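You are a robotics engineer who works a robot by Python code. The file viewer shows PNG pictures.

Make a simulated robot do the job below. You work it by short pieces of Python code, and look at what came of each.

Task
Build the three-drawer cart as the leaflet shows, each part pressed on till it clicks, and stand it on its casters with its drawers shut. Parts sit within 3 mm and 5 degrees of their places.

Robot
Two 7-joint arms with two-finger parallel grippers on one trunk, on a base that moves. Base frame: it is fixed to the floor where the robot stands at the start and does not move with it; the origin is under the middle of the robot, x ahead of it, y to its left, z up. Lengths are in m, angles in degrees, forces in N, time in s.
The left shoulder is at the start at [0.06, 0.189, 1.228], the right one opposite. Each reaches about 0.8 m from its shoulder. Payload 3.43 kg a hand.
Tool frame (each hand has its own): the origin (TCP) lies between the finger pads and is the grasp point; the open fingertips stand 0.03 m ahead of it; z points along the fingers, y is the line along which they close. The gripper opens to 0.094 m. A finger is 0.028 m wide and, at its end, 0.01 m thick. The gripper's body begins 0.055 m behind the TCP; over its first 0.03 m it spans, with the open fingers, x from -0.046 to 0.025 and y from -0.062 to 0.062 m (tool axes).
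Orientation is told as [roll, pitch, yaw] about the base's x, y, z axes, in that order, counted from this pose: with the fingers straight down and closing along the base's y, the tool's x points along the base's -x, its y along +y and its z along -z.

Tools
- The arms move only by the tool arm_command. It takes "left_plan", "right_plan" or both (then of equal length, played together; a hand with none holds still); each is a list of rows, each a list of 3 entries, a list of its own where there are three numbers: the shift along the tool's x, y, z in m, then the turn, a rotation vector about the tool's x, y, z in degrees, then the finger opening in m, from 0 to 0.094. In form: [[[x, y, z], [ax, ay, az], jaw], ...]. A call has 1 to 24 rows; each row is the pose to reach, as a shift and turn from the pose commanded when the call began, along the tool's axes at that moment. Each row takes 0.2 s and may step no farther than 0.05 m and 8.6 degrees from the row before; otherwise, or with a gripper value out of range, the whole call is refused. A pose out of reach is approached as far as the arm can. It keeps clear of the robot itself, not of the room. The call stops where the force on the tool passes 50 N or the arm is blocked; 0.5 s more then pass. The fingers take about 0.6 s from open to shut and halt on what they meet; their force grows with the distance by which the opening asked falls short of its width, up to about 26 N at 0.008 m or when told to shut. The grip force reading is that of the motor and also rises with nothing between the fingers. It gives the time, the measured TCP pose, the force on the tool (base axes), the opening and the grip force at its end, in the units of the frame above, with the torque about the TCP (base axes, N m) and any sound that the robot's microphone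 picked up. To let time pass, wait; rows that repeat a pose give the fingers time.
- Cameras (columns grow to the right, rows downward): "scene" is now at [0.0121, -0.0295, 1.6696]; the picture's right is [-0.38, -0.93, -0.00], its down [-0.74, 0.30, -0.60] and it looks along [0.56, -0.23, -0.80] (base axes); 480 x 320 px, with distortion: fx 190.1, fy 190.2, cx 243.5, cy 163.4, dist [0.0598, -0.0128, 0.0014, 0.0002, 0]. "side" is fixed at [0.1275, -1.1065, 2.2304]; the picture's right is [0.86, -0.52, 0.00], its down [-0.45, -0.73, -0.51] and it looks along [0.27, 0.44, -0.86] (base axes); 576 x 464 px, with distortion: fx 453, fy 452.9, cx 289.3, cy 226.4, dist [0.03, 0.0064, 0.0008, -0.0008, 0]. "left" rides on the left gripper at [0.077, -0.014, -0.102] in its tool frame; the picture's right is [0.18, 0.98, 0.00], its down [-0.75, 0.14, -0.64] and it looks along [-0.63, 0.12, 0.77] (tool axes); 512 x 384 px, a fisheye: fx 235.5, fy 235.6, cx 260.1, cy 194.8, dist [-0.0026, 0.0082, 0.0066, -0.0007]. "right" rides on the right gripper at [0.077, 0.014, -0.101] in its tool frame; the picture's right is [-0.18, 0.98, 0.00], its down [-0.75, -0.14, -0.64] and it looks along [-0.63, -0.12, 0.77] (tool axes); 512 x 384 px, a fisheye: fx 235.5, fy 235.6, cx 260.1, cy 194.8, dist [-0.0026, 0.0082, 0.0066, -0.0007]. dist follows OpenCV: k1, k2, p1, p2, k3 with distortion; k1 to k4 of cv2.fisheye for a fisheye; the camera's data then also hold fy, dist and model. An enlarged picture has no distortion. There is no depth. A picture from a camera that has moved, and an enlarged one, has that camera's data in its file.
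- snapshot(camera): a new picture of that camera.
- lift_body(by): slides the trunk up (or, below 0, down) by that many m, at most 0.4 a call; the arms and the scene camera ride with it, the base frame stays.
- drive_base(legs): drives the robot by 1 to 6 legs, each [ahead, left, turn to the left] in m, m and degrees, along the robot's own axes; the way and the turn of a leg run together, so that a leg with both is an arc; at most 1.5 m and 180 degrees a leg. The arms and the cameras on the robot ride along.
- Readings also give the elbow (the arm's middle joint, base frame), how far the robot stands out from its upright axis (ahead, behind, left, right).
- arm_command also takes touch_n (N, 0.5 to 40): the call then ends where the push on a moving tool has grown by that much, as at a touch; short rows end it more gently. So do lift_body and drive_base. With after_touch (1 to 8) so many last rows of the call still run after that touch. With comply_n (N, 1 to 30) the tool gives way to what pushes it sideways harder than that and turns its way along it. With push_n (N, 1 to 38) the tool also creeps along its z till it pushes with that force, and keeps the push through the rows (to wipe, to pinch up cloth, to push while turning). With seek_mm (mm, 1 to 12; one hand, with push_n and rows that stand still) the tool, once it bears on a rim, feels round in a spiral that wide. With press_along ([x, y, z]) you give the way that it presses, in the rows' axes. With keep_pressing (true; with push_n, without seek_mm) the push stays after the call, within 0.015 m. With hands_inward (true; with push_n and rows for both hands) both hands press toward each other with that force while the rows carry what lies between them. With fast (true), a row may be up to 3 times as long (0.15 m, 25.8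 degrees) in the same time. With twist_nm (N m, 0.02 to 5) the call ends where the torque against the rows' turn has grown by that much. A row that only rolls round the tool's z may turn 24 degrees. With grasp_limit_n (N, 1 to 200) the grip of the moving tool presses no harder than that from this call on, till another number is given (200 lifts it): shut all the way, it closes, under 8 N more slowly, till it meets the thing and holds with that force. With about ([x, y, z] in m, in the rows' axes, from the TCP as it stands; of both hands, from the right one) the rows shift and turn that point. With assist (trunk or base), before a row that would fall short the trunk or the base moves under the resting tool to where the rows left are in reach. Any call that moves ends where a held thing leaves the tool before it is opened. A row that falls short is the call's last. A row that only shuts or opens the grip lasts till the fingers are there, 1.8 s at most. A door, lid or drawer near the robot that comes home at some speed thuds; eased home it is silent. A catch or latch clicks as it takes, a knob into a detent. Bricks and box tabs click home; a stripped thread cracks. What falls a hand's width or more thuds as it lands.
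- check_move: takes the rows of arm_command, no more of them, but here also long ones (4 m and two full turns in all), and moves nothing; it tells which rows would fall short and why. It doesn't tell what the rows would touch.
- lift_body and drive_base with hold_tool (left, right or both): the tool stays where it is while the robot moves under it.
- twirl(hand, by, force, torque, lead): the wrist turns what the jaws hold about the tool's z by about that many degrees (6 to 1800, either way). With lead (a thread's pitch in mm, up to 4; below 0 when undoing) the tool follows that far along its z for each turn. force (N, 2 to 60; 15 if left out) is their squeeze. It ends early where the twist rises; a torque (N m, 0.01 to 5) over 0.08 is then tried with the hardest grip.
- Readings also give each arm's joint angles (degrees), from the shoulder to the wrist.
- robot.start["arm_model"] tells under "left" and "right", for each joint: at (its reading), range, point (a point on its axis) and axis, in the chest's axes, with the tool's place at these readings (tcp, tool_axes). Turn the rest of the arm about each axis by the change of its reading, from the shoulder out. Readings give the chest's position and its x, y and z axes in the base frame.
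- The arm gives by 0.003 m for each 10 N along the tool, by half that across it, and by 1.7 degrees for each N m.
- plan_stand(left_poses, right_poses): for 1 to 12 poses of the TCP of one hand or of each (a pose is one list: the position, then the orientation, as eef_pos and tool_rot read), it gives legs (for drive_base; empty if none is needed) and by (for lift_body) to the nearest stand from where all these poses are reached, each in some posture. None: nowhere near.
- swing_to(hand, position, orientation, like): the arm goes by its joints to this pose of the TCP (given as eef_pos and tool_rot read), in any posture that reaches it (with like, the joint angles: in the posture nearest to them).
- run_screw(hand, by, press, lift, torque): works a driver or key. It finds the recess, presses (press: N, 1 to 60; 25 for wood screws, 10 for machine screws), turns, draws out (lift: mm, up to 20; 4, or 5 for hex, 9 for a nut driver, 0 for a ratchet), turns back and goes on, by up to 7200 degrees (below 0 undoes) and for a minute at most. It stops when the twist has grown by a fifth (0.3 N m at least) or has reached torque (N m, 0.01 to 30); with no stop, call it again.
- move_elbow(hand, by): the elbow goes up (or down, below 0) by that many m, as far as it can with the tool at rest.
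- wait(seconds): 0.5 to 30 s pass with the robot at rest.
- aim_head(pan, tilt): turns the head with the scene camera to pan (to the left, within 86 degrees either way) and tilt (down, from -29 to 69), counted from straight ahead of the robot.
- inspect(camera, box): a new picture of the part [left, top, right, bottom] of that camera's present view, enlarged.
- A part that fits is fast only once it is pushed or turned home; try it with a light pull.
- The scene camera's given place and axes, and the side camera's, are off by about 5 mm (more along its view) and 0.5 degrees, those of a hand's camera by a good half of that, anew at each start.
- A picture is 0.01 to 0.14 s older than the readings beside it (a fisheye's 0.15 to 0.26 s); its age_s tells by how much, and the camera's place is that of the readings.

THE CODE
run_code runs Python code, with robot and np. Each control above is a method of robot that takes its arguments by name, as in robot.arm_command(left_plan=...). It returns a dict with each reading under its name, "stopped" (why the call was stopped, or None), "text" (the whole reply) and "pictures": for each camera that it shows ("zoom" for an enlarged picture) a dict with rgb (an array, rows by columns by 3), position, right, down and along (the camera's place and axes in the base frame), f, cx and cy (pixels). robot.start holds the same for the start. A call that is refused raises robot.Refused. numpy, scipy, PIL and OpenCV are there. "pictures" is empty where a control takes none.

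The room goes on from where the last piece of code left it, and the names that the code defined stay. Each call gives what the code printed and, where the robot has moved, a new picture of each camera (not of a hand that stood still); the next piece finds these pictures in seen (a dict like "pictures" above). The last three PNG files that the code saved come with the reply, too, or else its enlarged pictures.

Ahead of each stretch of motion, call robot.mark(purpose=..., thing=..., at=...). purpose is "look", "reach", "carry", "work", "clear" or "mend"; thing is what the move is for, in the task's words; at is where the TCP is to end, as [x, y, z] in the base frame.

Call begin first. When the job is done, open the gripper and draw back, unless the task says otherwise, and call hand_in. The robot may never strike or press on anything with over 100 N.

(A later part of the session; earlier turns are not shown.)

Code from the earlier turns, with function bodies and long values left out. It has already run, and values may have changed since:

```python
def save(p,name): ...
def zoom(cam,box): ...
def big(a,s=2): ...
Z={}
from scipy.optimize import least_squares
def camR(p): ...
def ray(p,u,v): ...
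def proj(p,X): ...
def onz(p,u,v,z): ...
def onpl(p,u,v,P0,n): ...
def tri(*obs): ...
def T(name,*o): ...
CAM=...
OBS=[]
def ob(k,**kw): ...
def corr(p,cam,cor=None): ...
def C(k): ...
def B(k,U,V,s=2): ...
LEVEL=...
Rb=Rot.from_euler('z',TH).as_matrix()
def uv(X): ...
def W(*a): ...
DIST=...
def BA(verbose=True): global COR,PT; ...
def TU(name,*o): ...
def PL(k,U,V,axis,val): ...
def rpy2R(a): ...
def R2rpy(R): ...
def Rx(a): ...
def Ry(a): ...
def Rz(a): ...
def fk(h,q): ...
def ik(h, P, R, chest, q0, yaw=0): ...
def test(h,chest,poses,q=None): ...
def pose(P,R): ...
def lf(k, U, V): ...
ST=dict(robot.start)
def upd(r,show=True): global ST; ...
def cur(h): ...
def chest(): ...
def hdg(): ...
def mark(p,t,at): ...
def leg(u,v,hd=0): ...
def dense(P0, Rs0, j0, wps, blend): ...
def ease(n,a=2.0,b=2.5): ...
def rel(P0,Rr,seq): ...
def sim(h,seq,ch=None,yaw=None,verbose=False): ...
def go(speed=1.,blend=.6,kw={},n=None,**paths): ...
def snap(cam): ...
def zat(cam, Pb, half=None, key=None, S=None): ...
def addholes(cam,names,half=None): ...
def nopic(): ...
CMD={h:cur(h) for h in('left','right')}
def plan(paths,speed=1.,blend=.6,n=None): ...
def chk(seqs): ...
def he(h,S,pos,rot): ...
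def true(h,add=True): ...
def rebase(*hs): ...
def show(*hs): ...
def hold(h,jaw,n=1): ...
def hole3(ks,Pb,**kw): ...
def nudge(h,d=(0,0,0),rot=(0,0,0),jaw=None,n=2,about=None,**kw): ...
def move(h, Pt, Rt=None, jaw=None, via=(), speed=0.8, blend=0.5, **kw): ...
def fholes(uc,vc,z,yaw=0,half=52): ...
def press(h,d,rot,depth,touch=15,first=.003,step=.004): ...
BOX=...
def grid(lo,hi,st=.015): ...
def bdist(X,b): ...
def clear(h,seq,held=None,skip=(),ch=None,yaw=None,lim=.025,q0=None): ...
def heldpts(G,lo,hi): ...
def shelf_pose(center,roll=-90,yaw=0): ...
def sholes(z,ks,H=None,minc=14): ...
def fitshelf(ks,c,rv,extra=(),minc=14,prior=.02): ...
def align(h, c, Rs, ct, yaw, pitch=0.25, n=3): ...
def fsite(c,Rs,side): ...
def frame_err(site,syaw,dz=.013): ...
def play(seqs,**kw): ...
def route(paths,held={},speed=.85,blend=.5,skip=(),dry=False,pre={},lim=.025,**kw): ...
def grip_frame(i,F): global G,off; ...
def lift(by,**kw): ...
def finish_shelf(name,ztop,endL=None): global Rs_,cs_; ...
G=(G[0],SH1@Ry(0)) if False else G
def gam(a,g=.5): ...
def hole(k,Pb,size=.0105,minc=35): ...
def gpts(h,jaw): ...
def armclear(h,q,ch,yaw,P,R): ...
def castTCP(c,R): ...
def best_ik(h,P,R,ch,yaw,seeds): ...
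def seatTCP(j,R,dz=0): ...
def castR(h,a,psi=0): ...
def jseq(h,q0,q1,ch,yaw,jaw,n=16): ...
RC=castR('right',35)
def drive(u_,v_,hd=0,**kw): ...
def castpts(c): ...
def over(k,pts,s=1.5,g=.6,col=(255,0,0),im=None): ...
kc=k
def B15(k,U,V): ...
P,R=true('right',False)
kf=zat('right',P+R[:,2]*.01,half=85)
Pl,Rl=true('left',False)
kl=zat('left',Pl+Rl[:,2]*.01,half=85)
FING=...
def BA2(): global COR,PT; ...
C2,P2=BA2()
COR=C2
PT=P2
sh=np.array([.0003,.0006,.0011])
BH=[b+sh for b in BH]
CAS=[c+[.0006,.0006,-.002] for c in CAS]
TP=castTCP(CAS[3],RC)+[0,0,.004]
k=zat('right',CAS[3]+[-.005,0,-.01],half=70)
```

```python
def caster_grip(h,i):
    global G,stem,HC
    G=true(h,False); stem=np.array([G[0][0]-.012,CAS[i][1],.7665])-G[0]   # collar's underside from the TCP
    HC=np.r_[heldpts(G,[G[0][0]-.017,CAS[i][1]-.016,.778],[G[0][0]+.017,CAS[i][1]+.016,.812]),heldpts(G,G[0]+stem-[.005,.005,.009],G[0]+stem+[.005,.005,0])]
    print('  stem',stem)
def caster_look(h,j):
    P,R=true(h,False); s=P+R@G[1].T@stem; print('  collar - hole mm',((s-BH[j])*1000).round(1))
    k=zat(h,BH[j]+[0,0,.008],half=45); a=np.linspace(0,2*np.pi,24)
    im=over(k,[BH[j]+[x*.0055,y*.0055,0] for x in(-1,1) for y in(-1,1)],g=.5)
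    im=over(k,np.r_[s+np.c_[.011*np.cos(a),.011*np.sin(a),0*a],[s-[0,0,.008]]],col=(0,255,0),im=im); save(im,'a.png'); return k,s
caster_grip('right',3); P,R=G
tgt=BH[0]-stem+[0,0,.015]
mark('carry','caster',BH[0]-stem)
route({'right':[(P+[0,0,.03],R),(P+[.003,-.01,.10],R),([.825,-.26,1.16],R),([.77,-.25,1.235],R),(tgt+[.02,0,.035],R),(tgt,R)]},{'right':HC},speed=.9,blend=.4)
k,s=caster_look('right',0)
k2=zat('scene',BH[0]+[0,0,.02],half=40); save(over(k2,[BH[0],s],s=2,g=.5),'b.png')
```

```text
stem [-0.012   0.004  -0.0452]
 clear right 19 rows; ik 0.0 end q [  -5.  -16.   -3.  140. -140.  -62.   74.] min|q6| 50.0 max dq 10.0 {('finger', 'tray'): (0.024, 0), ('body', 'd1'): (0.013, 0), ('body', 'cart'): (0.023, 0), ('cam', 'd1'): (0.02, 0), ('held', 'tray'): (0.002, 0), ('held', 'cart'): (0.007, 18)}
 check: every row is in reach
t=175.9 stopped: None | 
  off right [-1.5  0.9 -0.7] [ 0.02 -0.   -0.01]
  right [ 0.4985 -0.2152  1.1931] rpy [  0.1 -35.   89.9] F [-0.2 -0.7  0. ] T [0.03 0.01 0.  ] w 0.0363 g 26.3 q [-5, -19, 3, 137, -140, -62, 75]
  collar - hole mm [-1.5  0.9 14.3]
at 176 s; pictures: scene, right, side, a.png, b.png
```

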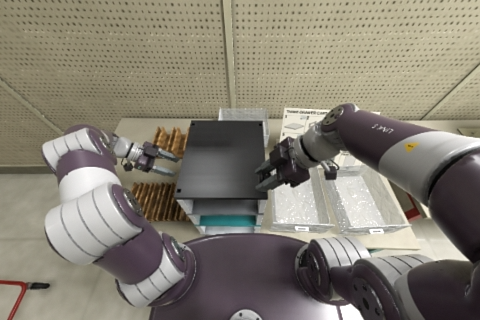

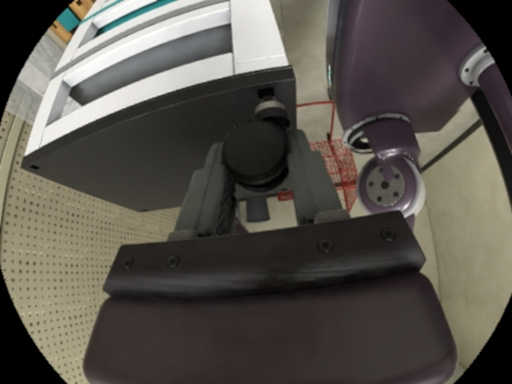

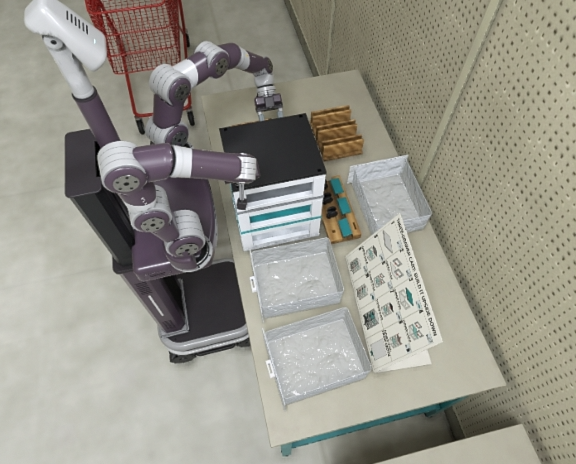

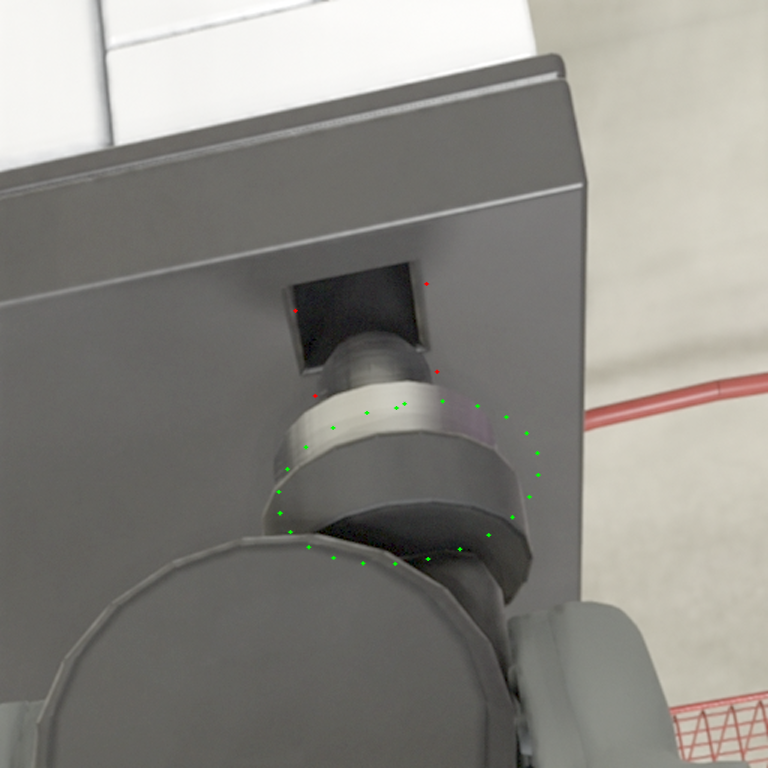

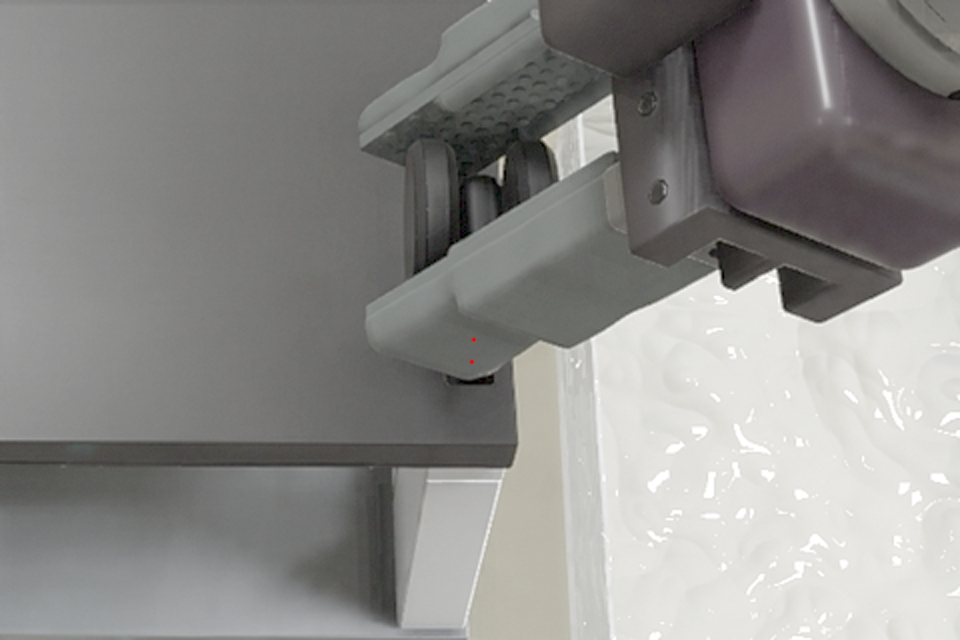

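```python
P,R=true('right',False)
wv=uv(onz(*B(k2,481,190),P[2]-.008)); hv=uv(onz(*B(k2,470,383),BH[0][2])); print(wv,hv,'hand v + stem',P[1]+stem[1])
dv=hv[1]-wv[1]; print(dv); assert abs(dv)<.004
mark('work','caster',BH[0]-stem)
r=press('right',[.0007,.6*dv],[0,0,0],.024,touch=16,first=.001)
k,s=caster_look('right',0)
```

```text
[ 0.5028 -0.2104  1.1851] [ 0.4828 -0.2115  1.1336] hand v + stem -0.21117356264478307
-0.0011510424720827528
t=177.7 stopped: stopped in row 7 (right hand): the force on the tool changed by as much as was asked; the commanded pose now lies on the row's line, as far along as the tool got | 
   heard snap
  off right [-1.5 -1.5 10.4] [-0.06  0.1  -0.05]
  right [ 0.4988 -0.2181  1.18  ] rpy [  0.2 -35.   89.8] F [-0.2  0.4  3.4] T [-0.    0.07 -0.02] w 0.0364 g 25.9 q [-5, -18, 4, 138, -139, -60, 72]
  collar - hole mm [-1.3 -2.   1.2]
at 178 s; pictures: scene, right, side, a.png
```

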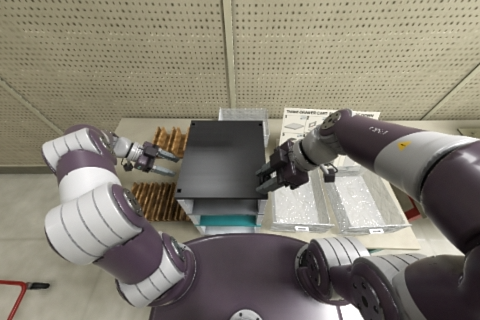

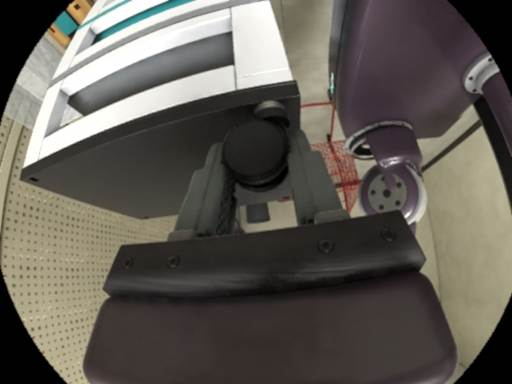

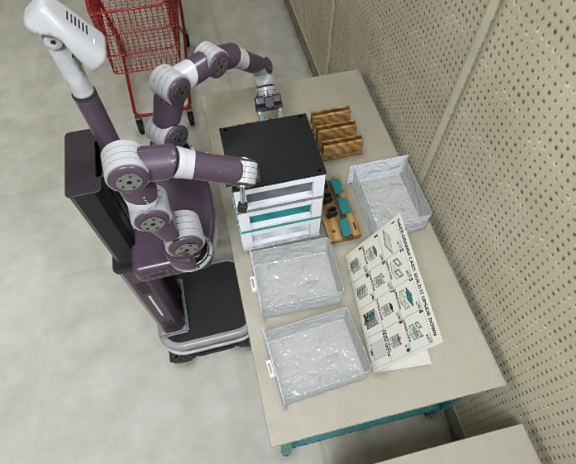

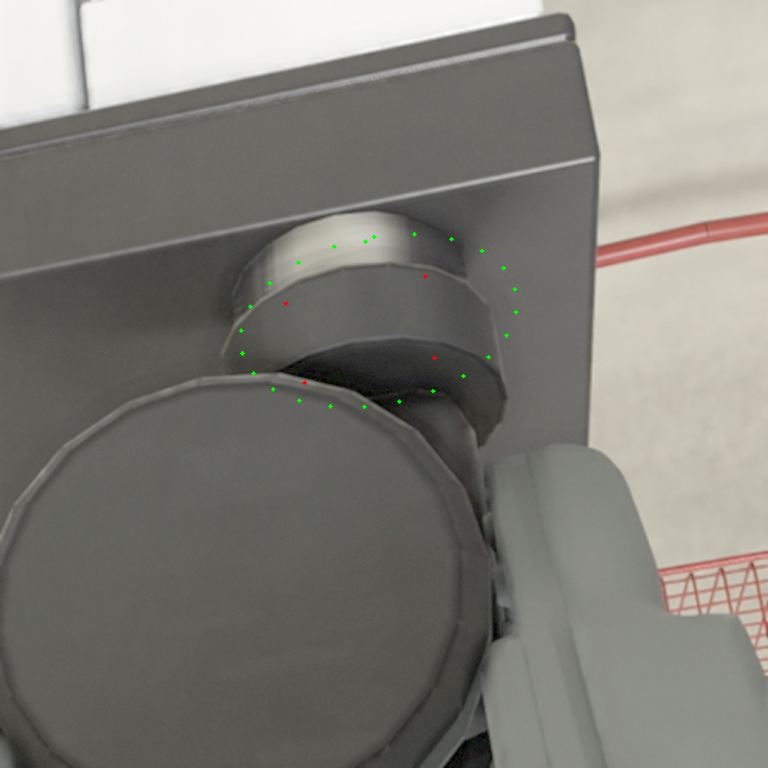

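```python
def castbox(j): BOX['c%d'%j]=(BH[j]+[-.011,-.016,0],BH[j]+[.029,.016,.05])
castbox(0)
BOX['d1']=([.465,-.51,.74],[.768,-.29,.85]); BOX['d1p']=([.465,-.51,.74],[.495,-.266,.85])
P,R=CMD['right']; RC=castR('right',45); TP=castTCP(CAS[2],RC)+[0,0,.003]
mark('clear','caster',P-R[:,2]*.06)
play({'right':hold('right',.056)})
mark('reach','caster',TP)
route({'right':[(P-R[:,2]*.062,R),([.62,-.29,1.22],R),([.815,-.295,1.08],RC),([.823,-.28,.93],RC),(TP-RC[:,2]*.10,RC),(TP-RC[:,2]*.055,RC)]},speed=.9,blend=.4)
k=zat('right',CAS[2]+[0,.01,0],half=70); save(over(k,castpts(CAS[2])),'a.png')
sq=route({'right':[(TP,RC)]},speed=.4,dry=True)
```

```text
t=178.3 stopped: None | 
  off right [2.2 0.7 0.1] [ 0.05 -0.01  0.04]
 clear right 18 rows; ik 0.0 end q [   1.   78.    3.   62. -122.  -56.   48.] min|q6| 56.0 max dq 9.0 {('finger', 'c0'): (0.006, 0), ('finger', 'cart'): (0.019, 16), ('body', 'cart'): (0.012, 17), ('cam', 'd1'): (0.022, 16)}
 check: every row is in reach
t=182.3 stopped: None | 
  off right [ 0.1 -0.3  1.5] [-0.01 -0.17  0.09]
  right [ 0.8222 -0.2097  0.8481] rpy [ -0.2 -45.   90.3] F [ 0.3 -0.1 -0.7] T [-0.02  0.02  0.01] w 0.0564 g 0.1 q [1, 74, 9, 59, -122, -56, 47]
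 clear right 5 rows; ik 0.0 end q [  -4.   83.    7.   52. -119.  -54.   50.] min|q6| 54.0 max dq 2.0 {('finger', 'cart'): (0.019, 0), ('body', 'cart'): (0.01, 0), ('cam', 'd1'): (0.022, 0), ('finger', 'tray'): (0.001, 4), ('cam', 'leaf1'): (0.024, 2)}
 check: every row is in reach
at 182 s; pictures: scene, right, side, a.png
```

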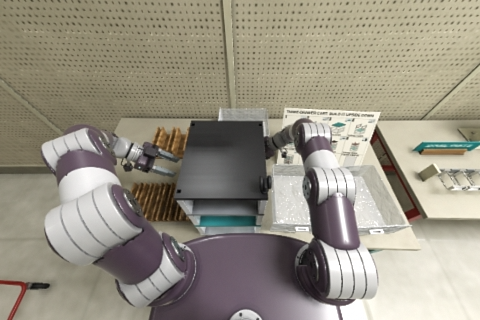

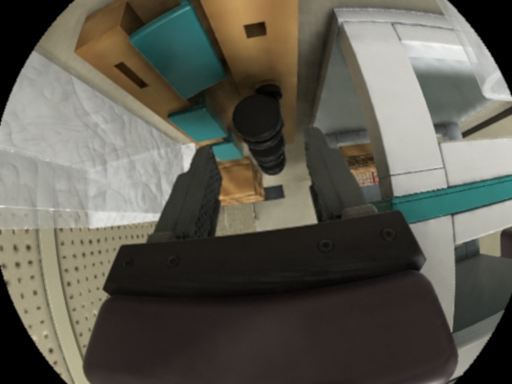

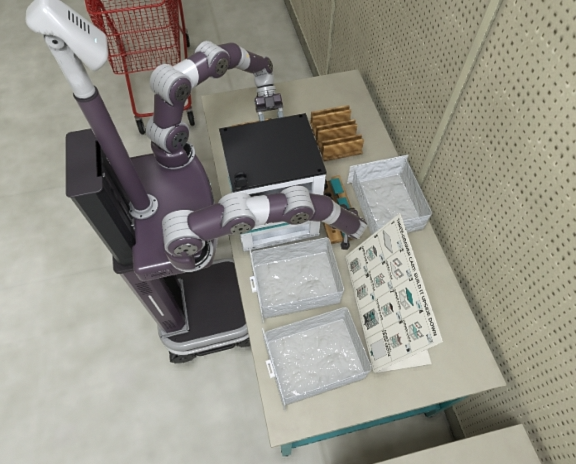

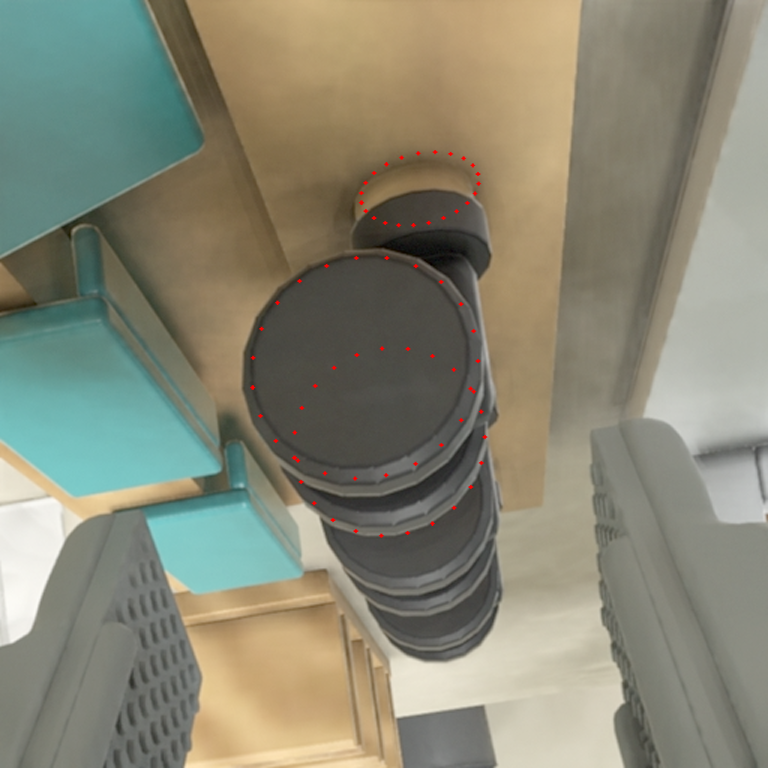

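```python
r=route({'right':[(TP+[0,0,.0015],RC)]},speed=.4,touch_n=8); assert not r['stopped']
r=play({'right':hold('right',0.,1)}); show('right'); assert .033<ST['right_width']<.04
caster_grip('right',2); P,R=G
BIAS=np.array([-.001,-.001,0]); tgt=BH[1]-stem+BIAS+[0,0,.016]
mark('carry','caster',BH[1]-stem)
route({'right':[(P+[0,0,.03],R),(P+[.004,-.06,.09],R),([.826,-.275,1.0],R),([.825,-.275,1.18],R),(tgt+[.025,-.012,.035],R),(tgt,R)]},{'right':HC},speed=.85,blend=.4)
k,s=caster_look('right',1)
k2=zat('scene',BH[1]+[0,0,.02],half=40); save(over(k2,[BH[1],s],s=2,g=.5),'b.png')
```

```text
clear right 5 rows; ik 0.0 end q [  -4.   82.    7.   52. -119.  -54.   50.] min|q6| 54.0 max dq 2.0 {('finger', 'cart'): (0.019, 0), ('body', 'cart'): (0.01, 0), ('cam', 'd1'): (0.022, 0), ('finger', 'tray'): (0.002, 4), ('cam', 'leaf1'): (0.025, 3)}
 check: every row is in reach
t=185.0 stopped: None | 
  off right [1.7 2.2 1.2] [-0.27 -0.12  0.06]
  right [ 0.8238 -0.1683  0.8103] rpy [ -0.2 -44.7  90.2] F [0.4 0.  0. ] T [ 0.   -0.04 -0.05] w 0.0564 g 0.0 q [-4, 82, 8, 52, -119, -54, 49]
t=186.0 stopped: None | 
  off right [1.2 1.2 0.3] [-0.02  0.14  0.24]
  right [ 0.8238 -0.1687  0.8098] rpy [  0.2 -44.9  90.1] F [0.5 0.6 0.8] T [0.   0.02 0.01] w 0.0367 g 26.1 q [-4, 82, 7, 52, -120, -54, 50]
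  stem [-0.012   0.0038 -0.0433]
 clear right 15 rows; ik 0.0 end q [   2.   27.    1.   87. -133.  -74.   70.] min|q6| 55.0 max dq 7.0 {('finger', 'tray'): (0.022, 0), ('body', 'cart'): (0.012, 0), ('cam', 'd1'): (0.024, 0), ('held', 'tray'): (0.0, 0), ('held', 'cart'): (0.008, 14)}
 check: every row is in reach
t=189.4 stopped: None | 
  off right [-1.   0.2 -0.8] [ 0.08  0.01 -0.11]
  right [ 0.7481 -0.2178  1.1921] rpy [  0.2 -45.   90. ] F [ 0.5 -0.4 -0.6] T [0.   0.02 0.  ] w 0.0367 g 25.7 q [2, 26, 3, 87, -132, -73, 70]
  collar - hole mm [-2.  -0.7 15.2]
at 189 s; pictures: scene, right, side, a.png, b.png
```

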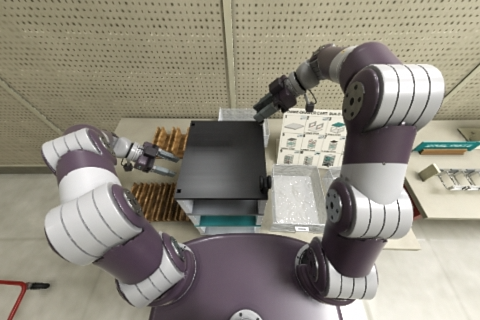

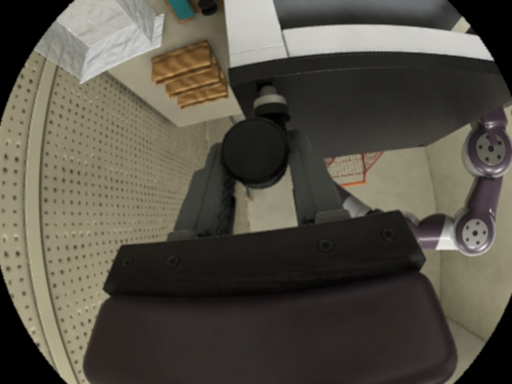

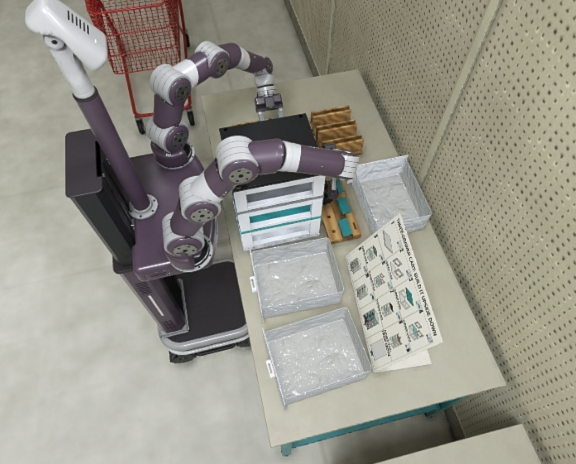

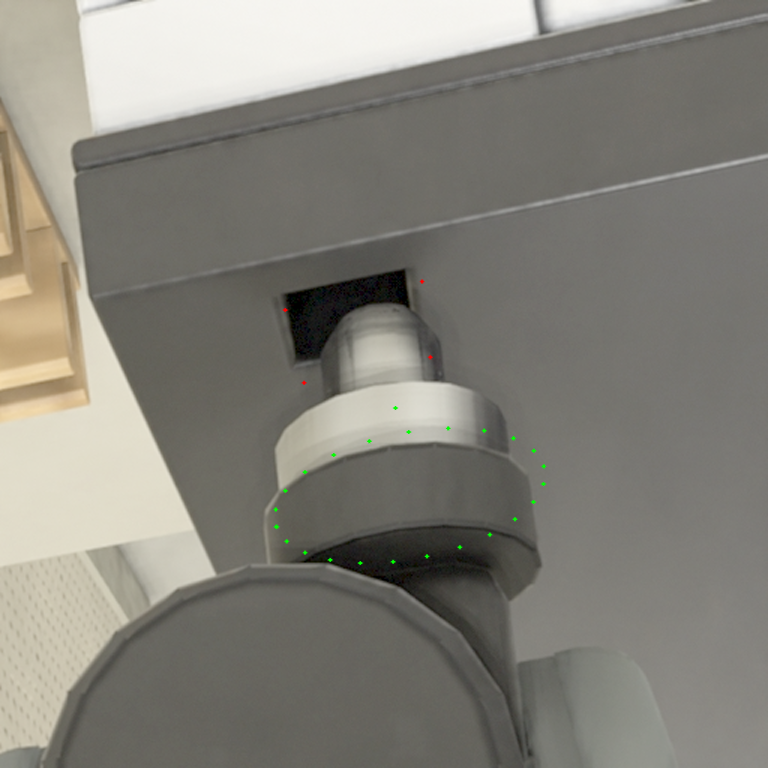

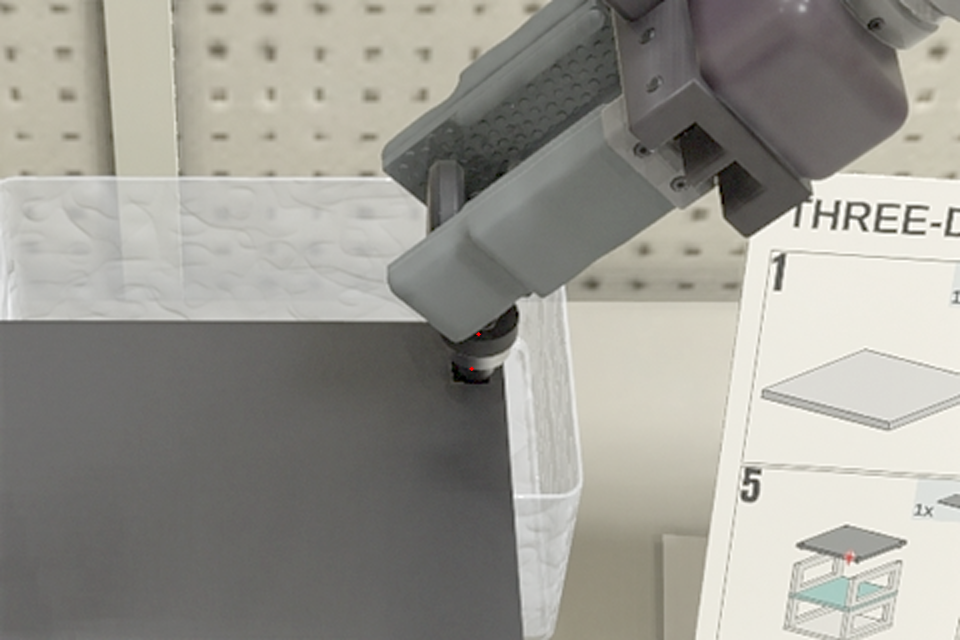

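```python
mark('work','caster',BH[1]-stem)
r=press('right',[.0017,.0006],[0,0,0],.025,touch=16,first=.001)
k,s=caster_look('right',1)
```

```text
t=191.3 stopped: stopped in row 7 (right hand): the force on the tool changed by as much as was asked; the commanded pose now lies on the row's line, as far along as the tool got | 
   heard snap
  off right [ 0.  -0.7 13.6] [ 0.18 -0.21 -0.13]
  right [ 0.7505 -0.218   1.1812] rpy [ -0.1 -45.1  90.2] F [-1.3  2.   4.2] T [-0.06  0.01 -0.06] w 0.0366 g 26.2 q [2, 27, 4, 87, -132, -72, 69]
  collar - hole mm [ 0.6 -0.9  4.3]
at 191 s; pictures: scene, right, side, a.png
```

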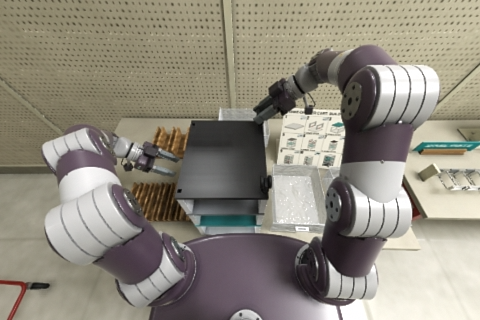

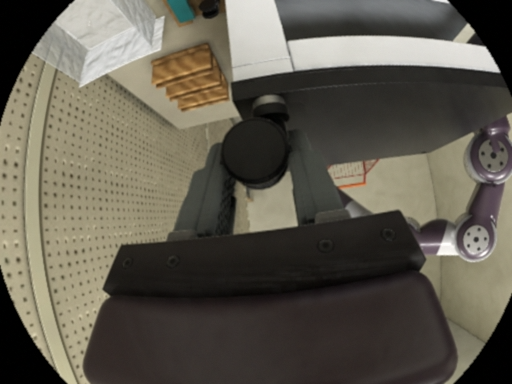

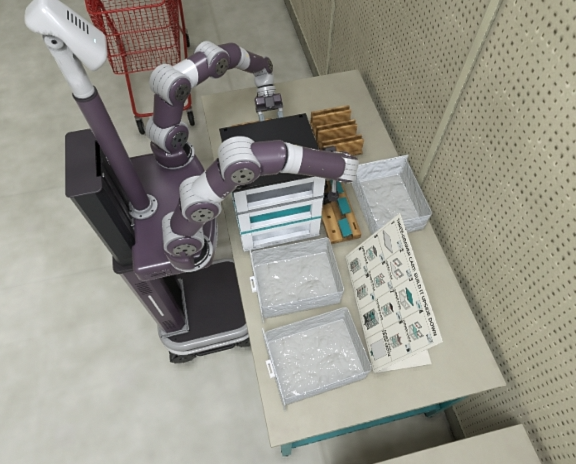

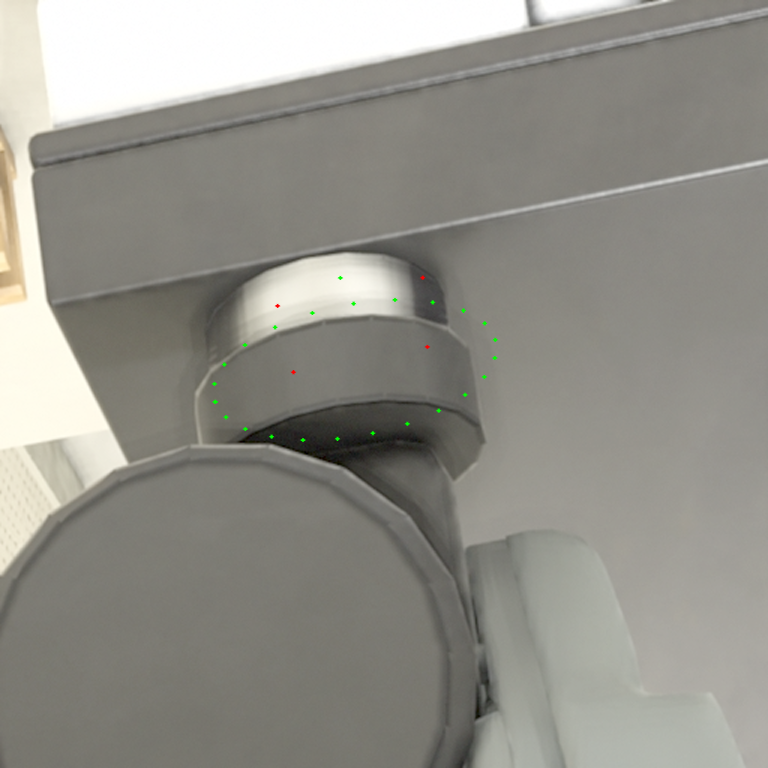

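```python
castbox(1)
P,R=CMD['right']; mark('clear','caster',[.63,-.385,1.27])
play({'right':hold('right',.056)})
route({'right':[(P-R[:,2]*.065,R),([.63,-.385,1.27],Rz(-12)@R)]},speed=.8,blend=.4)
for h in CMD:
    q=np.array(ST[h+'_joint angles'],float); Pp,Rp=true(h,False)
    print(h,[armclear(h,q,chest()+[0,d,0],hdg(),Pp+[0,d,0],Rp) for d in (0,.07,.14,.215,.24)],min((round(bdist(X@Rp.T+Pp+[0,d,0],b).min(),3),k,n) for n,b in BOX.items() for k,X in gpts(h,.056).items() for d in(0,.07,.14,.215,.24)))
nopic()
```

```text
t=192.7 stopped: None | 
  off right [ 0.3 -0.4  0.2] [-0.03  0.06 -0.  ]
 clear right 8 rows; ik 0.0 end q [  32.    6.    1.  102. -138.  -90.   63.] min|q6| 75.0 max dq 5.0 {('finger', 'c1'): (0.004, 0)}
 check: every row is in reach
t=194.8 stopped: None | 
  off right [ 2.4 -1.6 -0.6] [-0.02  0.24  0.23]
  right [ 0.6324 -0.3866  1.2694] rpy [  0.2 -45.   78.2] F [ 0.1 -0.5  0.5] T [ 0.01  0.   -0.04] w 0.0558 g 0.1 q [32, 6, 2, 101, -138, -90, 63]
left [(np.float64(0.093), ('upper', 'cart')), (np.float64(0.109), ('upper', 'cart')), (np.float64(0.147), ('upper', 'cart')), (np.float64(0.202), ('upper', 'cart')), (np.float64(0.203), ('fore', 'chest'))] (np.float64(0.065), 'finger', 'cart')
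right [(np.float64(0.137), ('upper', 'cart')), (np.float64(0.102), ('upper', 'cart')), (np.float64(0.093), ('upper', 'cart')), (np.float64(0.093), ('upper', 'cart')), (np.float64(0.093), ('upper', 'cart'))] (np.float64(0.079), 'finger', 'c1')
at 195 s; pictures: scene, right, side
```

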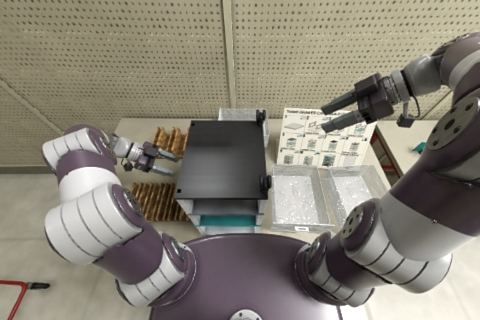

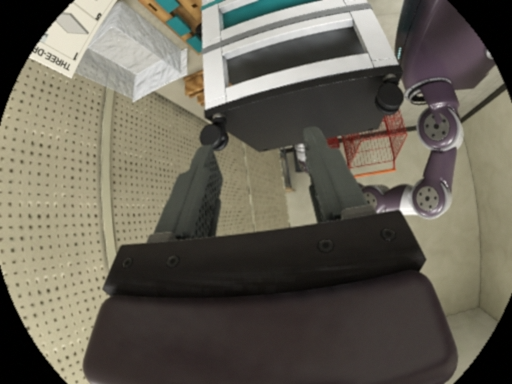

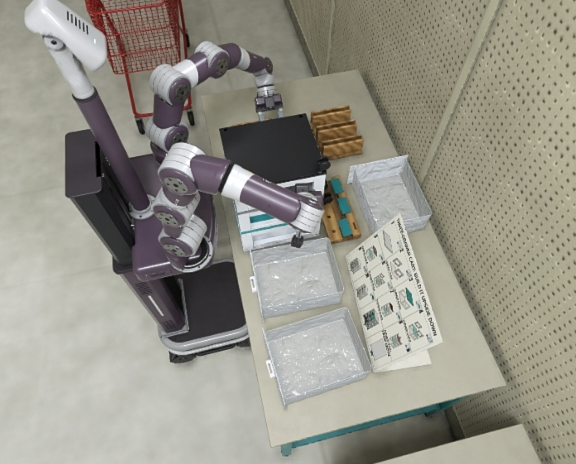

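```python
LC=castR('left',50); TP=castTCP(CAS[0],LC)+[0,0,.004]
mark('reach','caster',TP)
drive(.253,.05)
route({'left':[([.815,.14,.95],LC),(TP-LC[:,2]*.11,LC),(TP-LC[:,2]*.055,LC)]},speed=.9,blend=.4)
k=zat('left',CAS[0]-[0,.01,0],half=70); save(over(k,castpts(CAS[0])),'a.png')
sq=route({'left':[(TP,LC)]},speed=.4,dry=True)
```

```text
t=197.0 stopped: None | 
  chest [0.2538 0.0509 1.1577] heading -0.09
 clear left 12 rows; ik 0.0 end q [  -8.   70.   38.   24. -118.  -60.   59.] min|q6| 60.0 max dq 6.0 {('finger', 'cart'): (0.019, 10), ('body', 'cart'): (0.015, 11)}
 check: every row is in reach
t=200.4 stopped: None | 
  off left [ 1.2 -0.5  0.3] [ 0.25 -0.07  0.07]
  left [0.8233 0.0131 0.8438] rpy [  0.1 -49.7 -90. ] F [ 0.4 -0.6 -0.1] T [ 0.   -0.01  0.  ] w 0.0562 g 0.0 q [-8, 70, 38, 25, -118, -59, 59]
 clear left 5 rows; ik 0.0 end q [ -12.   83.   29.   19. -117.  -57.   62.] min|q6| 57.0 max dq 3.0 {('finger', 'cart'): (0.019, 0), ('body', 'cart'): (0.01, 1), ('finger', 'tray'): (0.002, 4)}
 check: every row is in reach
at 200 s; pictures: scene, right, left, side, a.png
```

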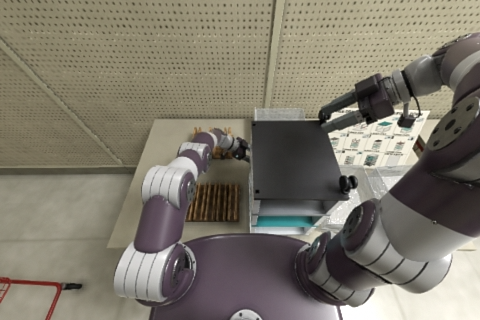

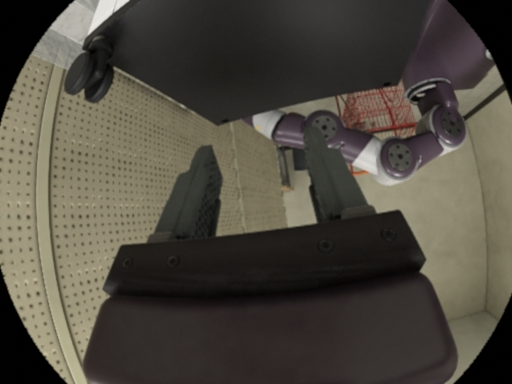

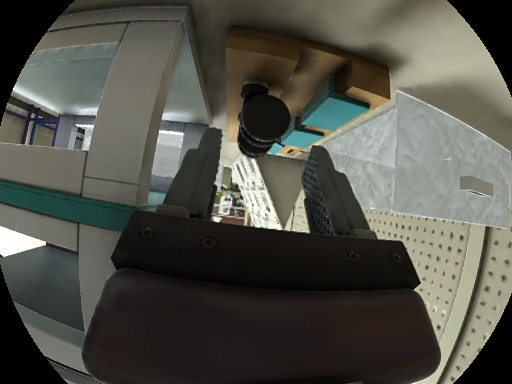

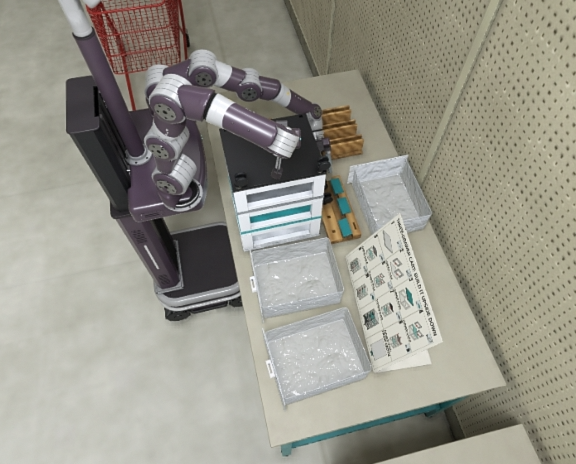

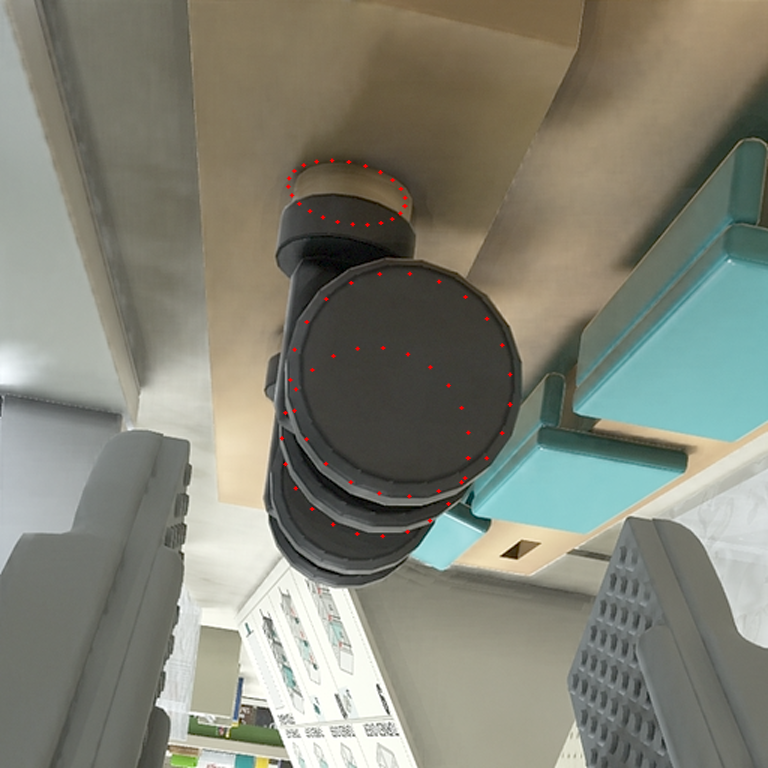

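```python
kh1=zat('left',[.865,-.04,.765],half=60); save(big(gam(Z[kh1]['rgb'],.7),2),'c.png')
r=play(sq,touch_n=8); assert not r['stopped']
r=play({'left':hold('left',0.,1)}); show('left'); assert .033<ST['left_width']<.04
caster_grip('left',0); P,R=G
tgt=BH[2]-stem+[0,0,.017]
mark('carry','caster',BH[2]-stem)
route({'left':[(P+[0,0,.03],R),(P+[.004,.05,.09],R),([.826,.07,1.0],R),([.79,.085,1.20],R),(tgt+[.03,.015,.035],R),(tgt,R)]},{'left':HC},speed=.9,blend=.4)
k,s=caster_look('left',2)
k2=zat('scene',BH[2]+[0,0,.02],half=40); save(over(k2,[BH[2],s],s=2,g=.5),'b.png')
```

```text
t=203.0 stopped: None | 
  off left [1.2 1.  2.1] [0.2  0.03 0.1 ]
t=204.0 stopped: None | 
  off left [1.  0.7 0.4] [-0.24  0.17  0.05]
  left [ 0.8235 -0.0275  0.8092] rpy [ -0.3 -50.2 -89.7] F [ 0.5 -1.1 -0.9] T [ 0.01  0.   -0.02] w 0.0374 g 26.8 q [-12, 82, 29, 20, -117, -57, 62]
  stem [-0.012  -0.0071 -0.0427]
 clear left 19 rows; ik 0.0 end q [ -16.  -16.    8.  139. -115.  -54.   64.] min|q6| 54.0 max dq 18.0 {('finger', 'tray'): (0.023, 0), ('body', 'cart'): (0.011, 0), ('held', 'tray'): (0.002, 0), ('held', 'cart'): (0.009, 18)}
 check: every row is in reach
t=208.2 stopped: None | 
  off left [1.6 2.6 0.4] [0.05 0.02 0.05]
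  left [0.5027 0.0276 1.1936] rpy [ -0.3 -50.1 -89.6] F [ 0.2  0.1 -0.1] T [ 0.02 -0.    0.01] w 0.0369 g 24.1 q [-16, -19, 12, 136, -116, -55, 65]
  collar - hole mm [ 1.6  2.6 17.4]
at 208 s; pictures: scene, left, side, c.png, a.png, b.png
```

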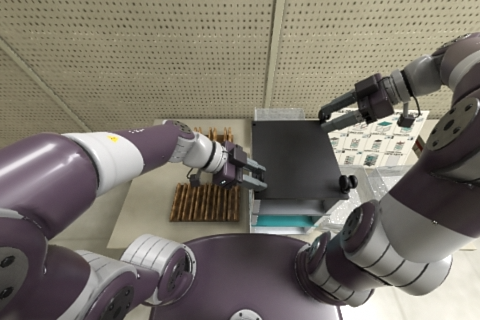

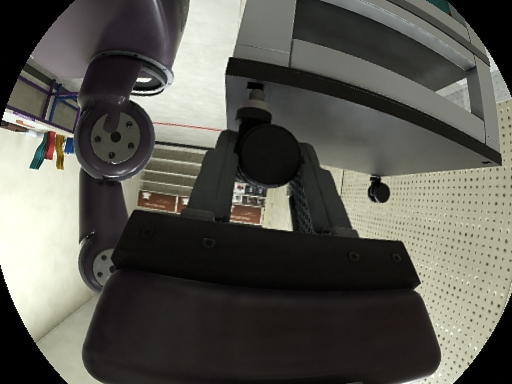

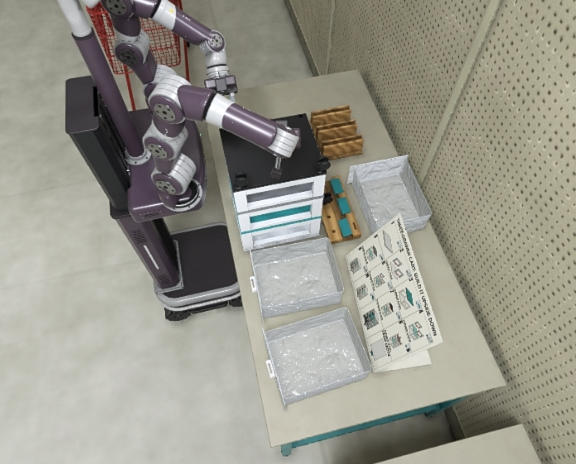

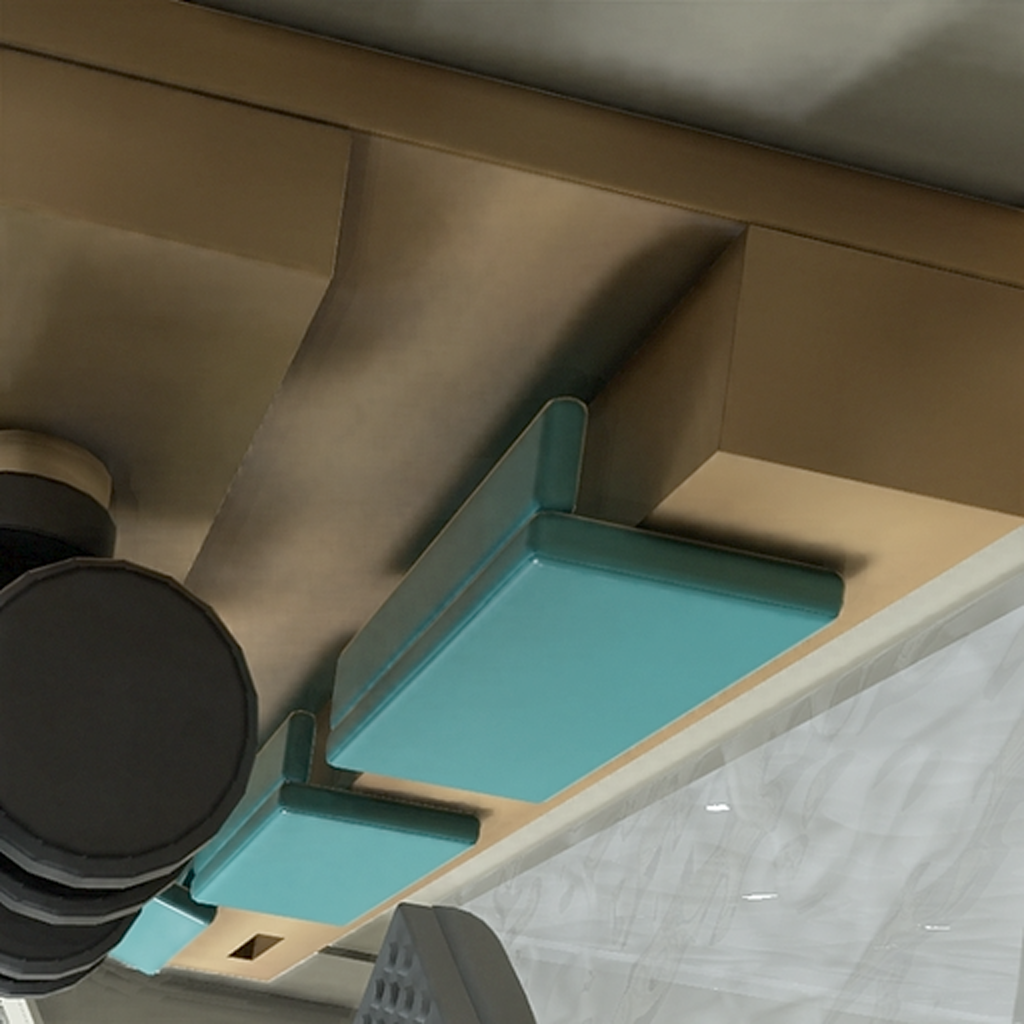

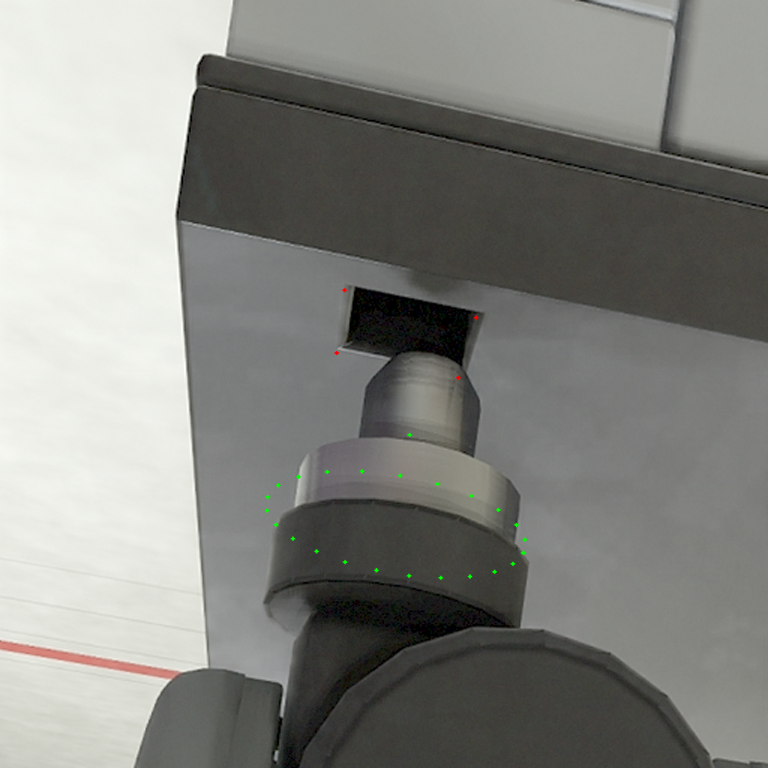

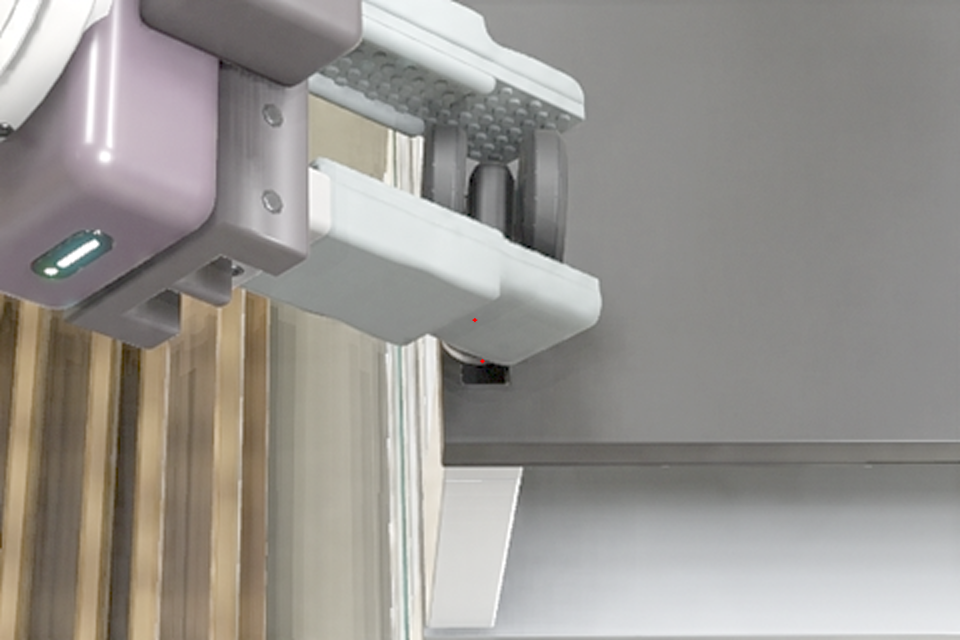

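```python
P,R=true('left',False)
wv=uv(onz(*B(k2,491,185),P[2]-.006)); hv=uv(onz(*B(k2,485,383),BH[2][2])); print(wv,hv,'hand v + stem',P[1]+stem[1])
dv=.5*(hv[1]-wv[1])+.5*(hv[1]-P[1]-stem[1]); print(dv); assert abs(dv)<.005
mark('work','caster',BH[2]-stem)
r=press('left',[-.001,.55*dv],[0,0,0],.027,touch=16,first=.002)
k,s=caster_look('left',2)
```

```text
[0.5035 0.0185 1.1876] [0.4837 0.0174 1.1336] hand v + stem 0.02048125105593492
-0.0020653913324714425
t=210.4 stopped: stopped in row 8 (left hand): the force on the tool changed by as much as was asked; the commanded pose now lies on the row's line, as far along as the tool got | 
   heard snap
  off left [-0.6  2.2  7.8] [-0.32  0.2   0.02]
  left [0.4999 0.0268 1.1742] rpy [ -0.6 -50.5 -89.4] F [ 0.2  1.2 -1.3] T [-0.1   0.13 -0.04] w 0.0362 g 23.0 q [-16, -18, 15, 138, -112, -53, 58]
  collar - hole mm [-1.3  1.6 -2. ]
at 210 s; pictures: scene, left, side, a.png
```

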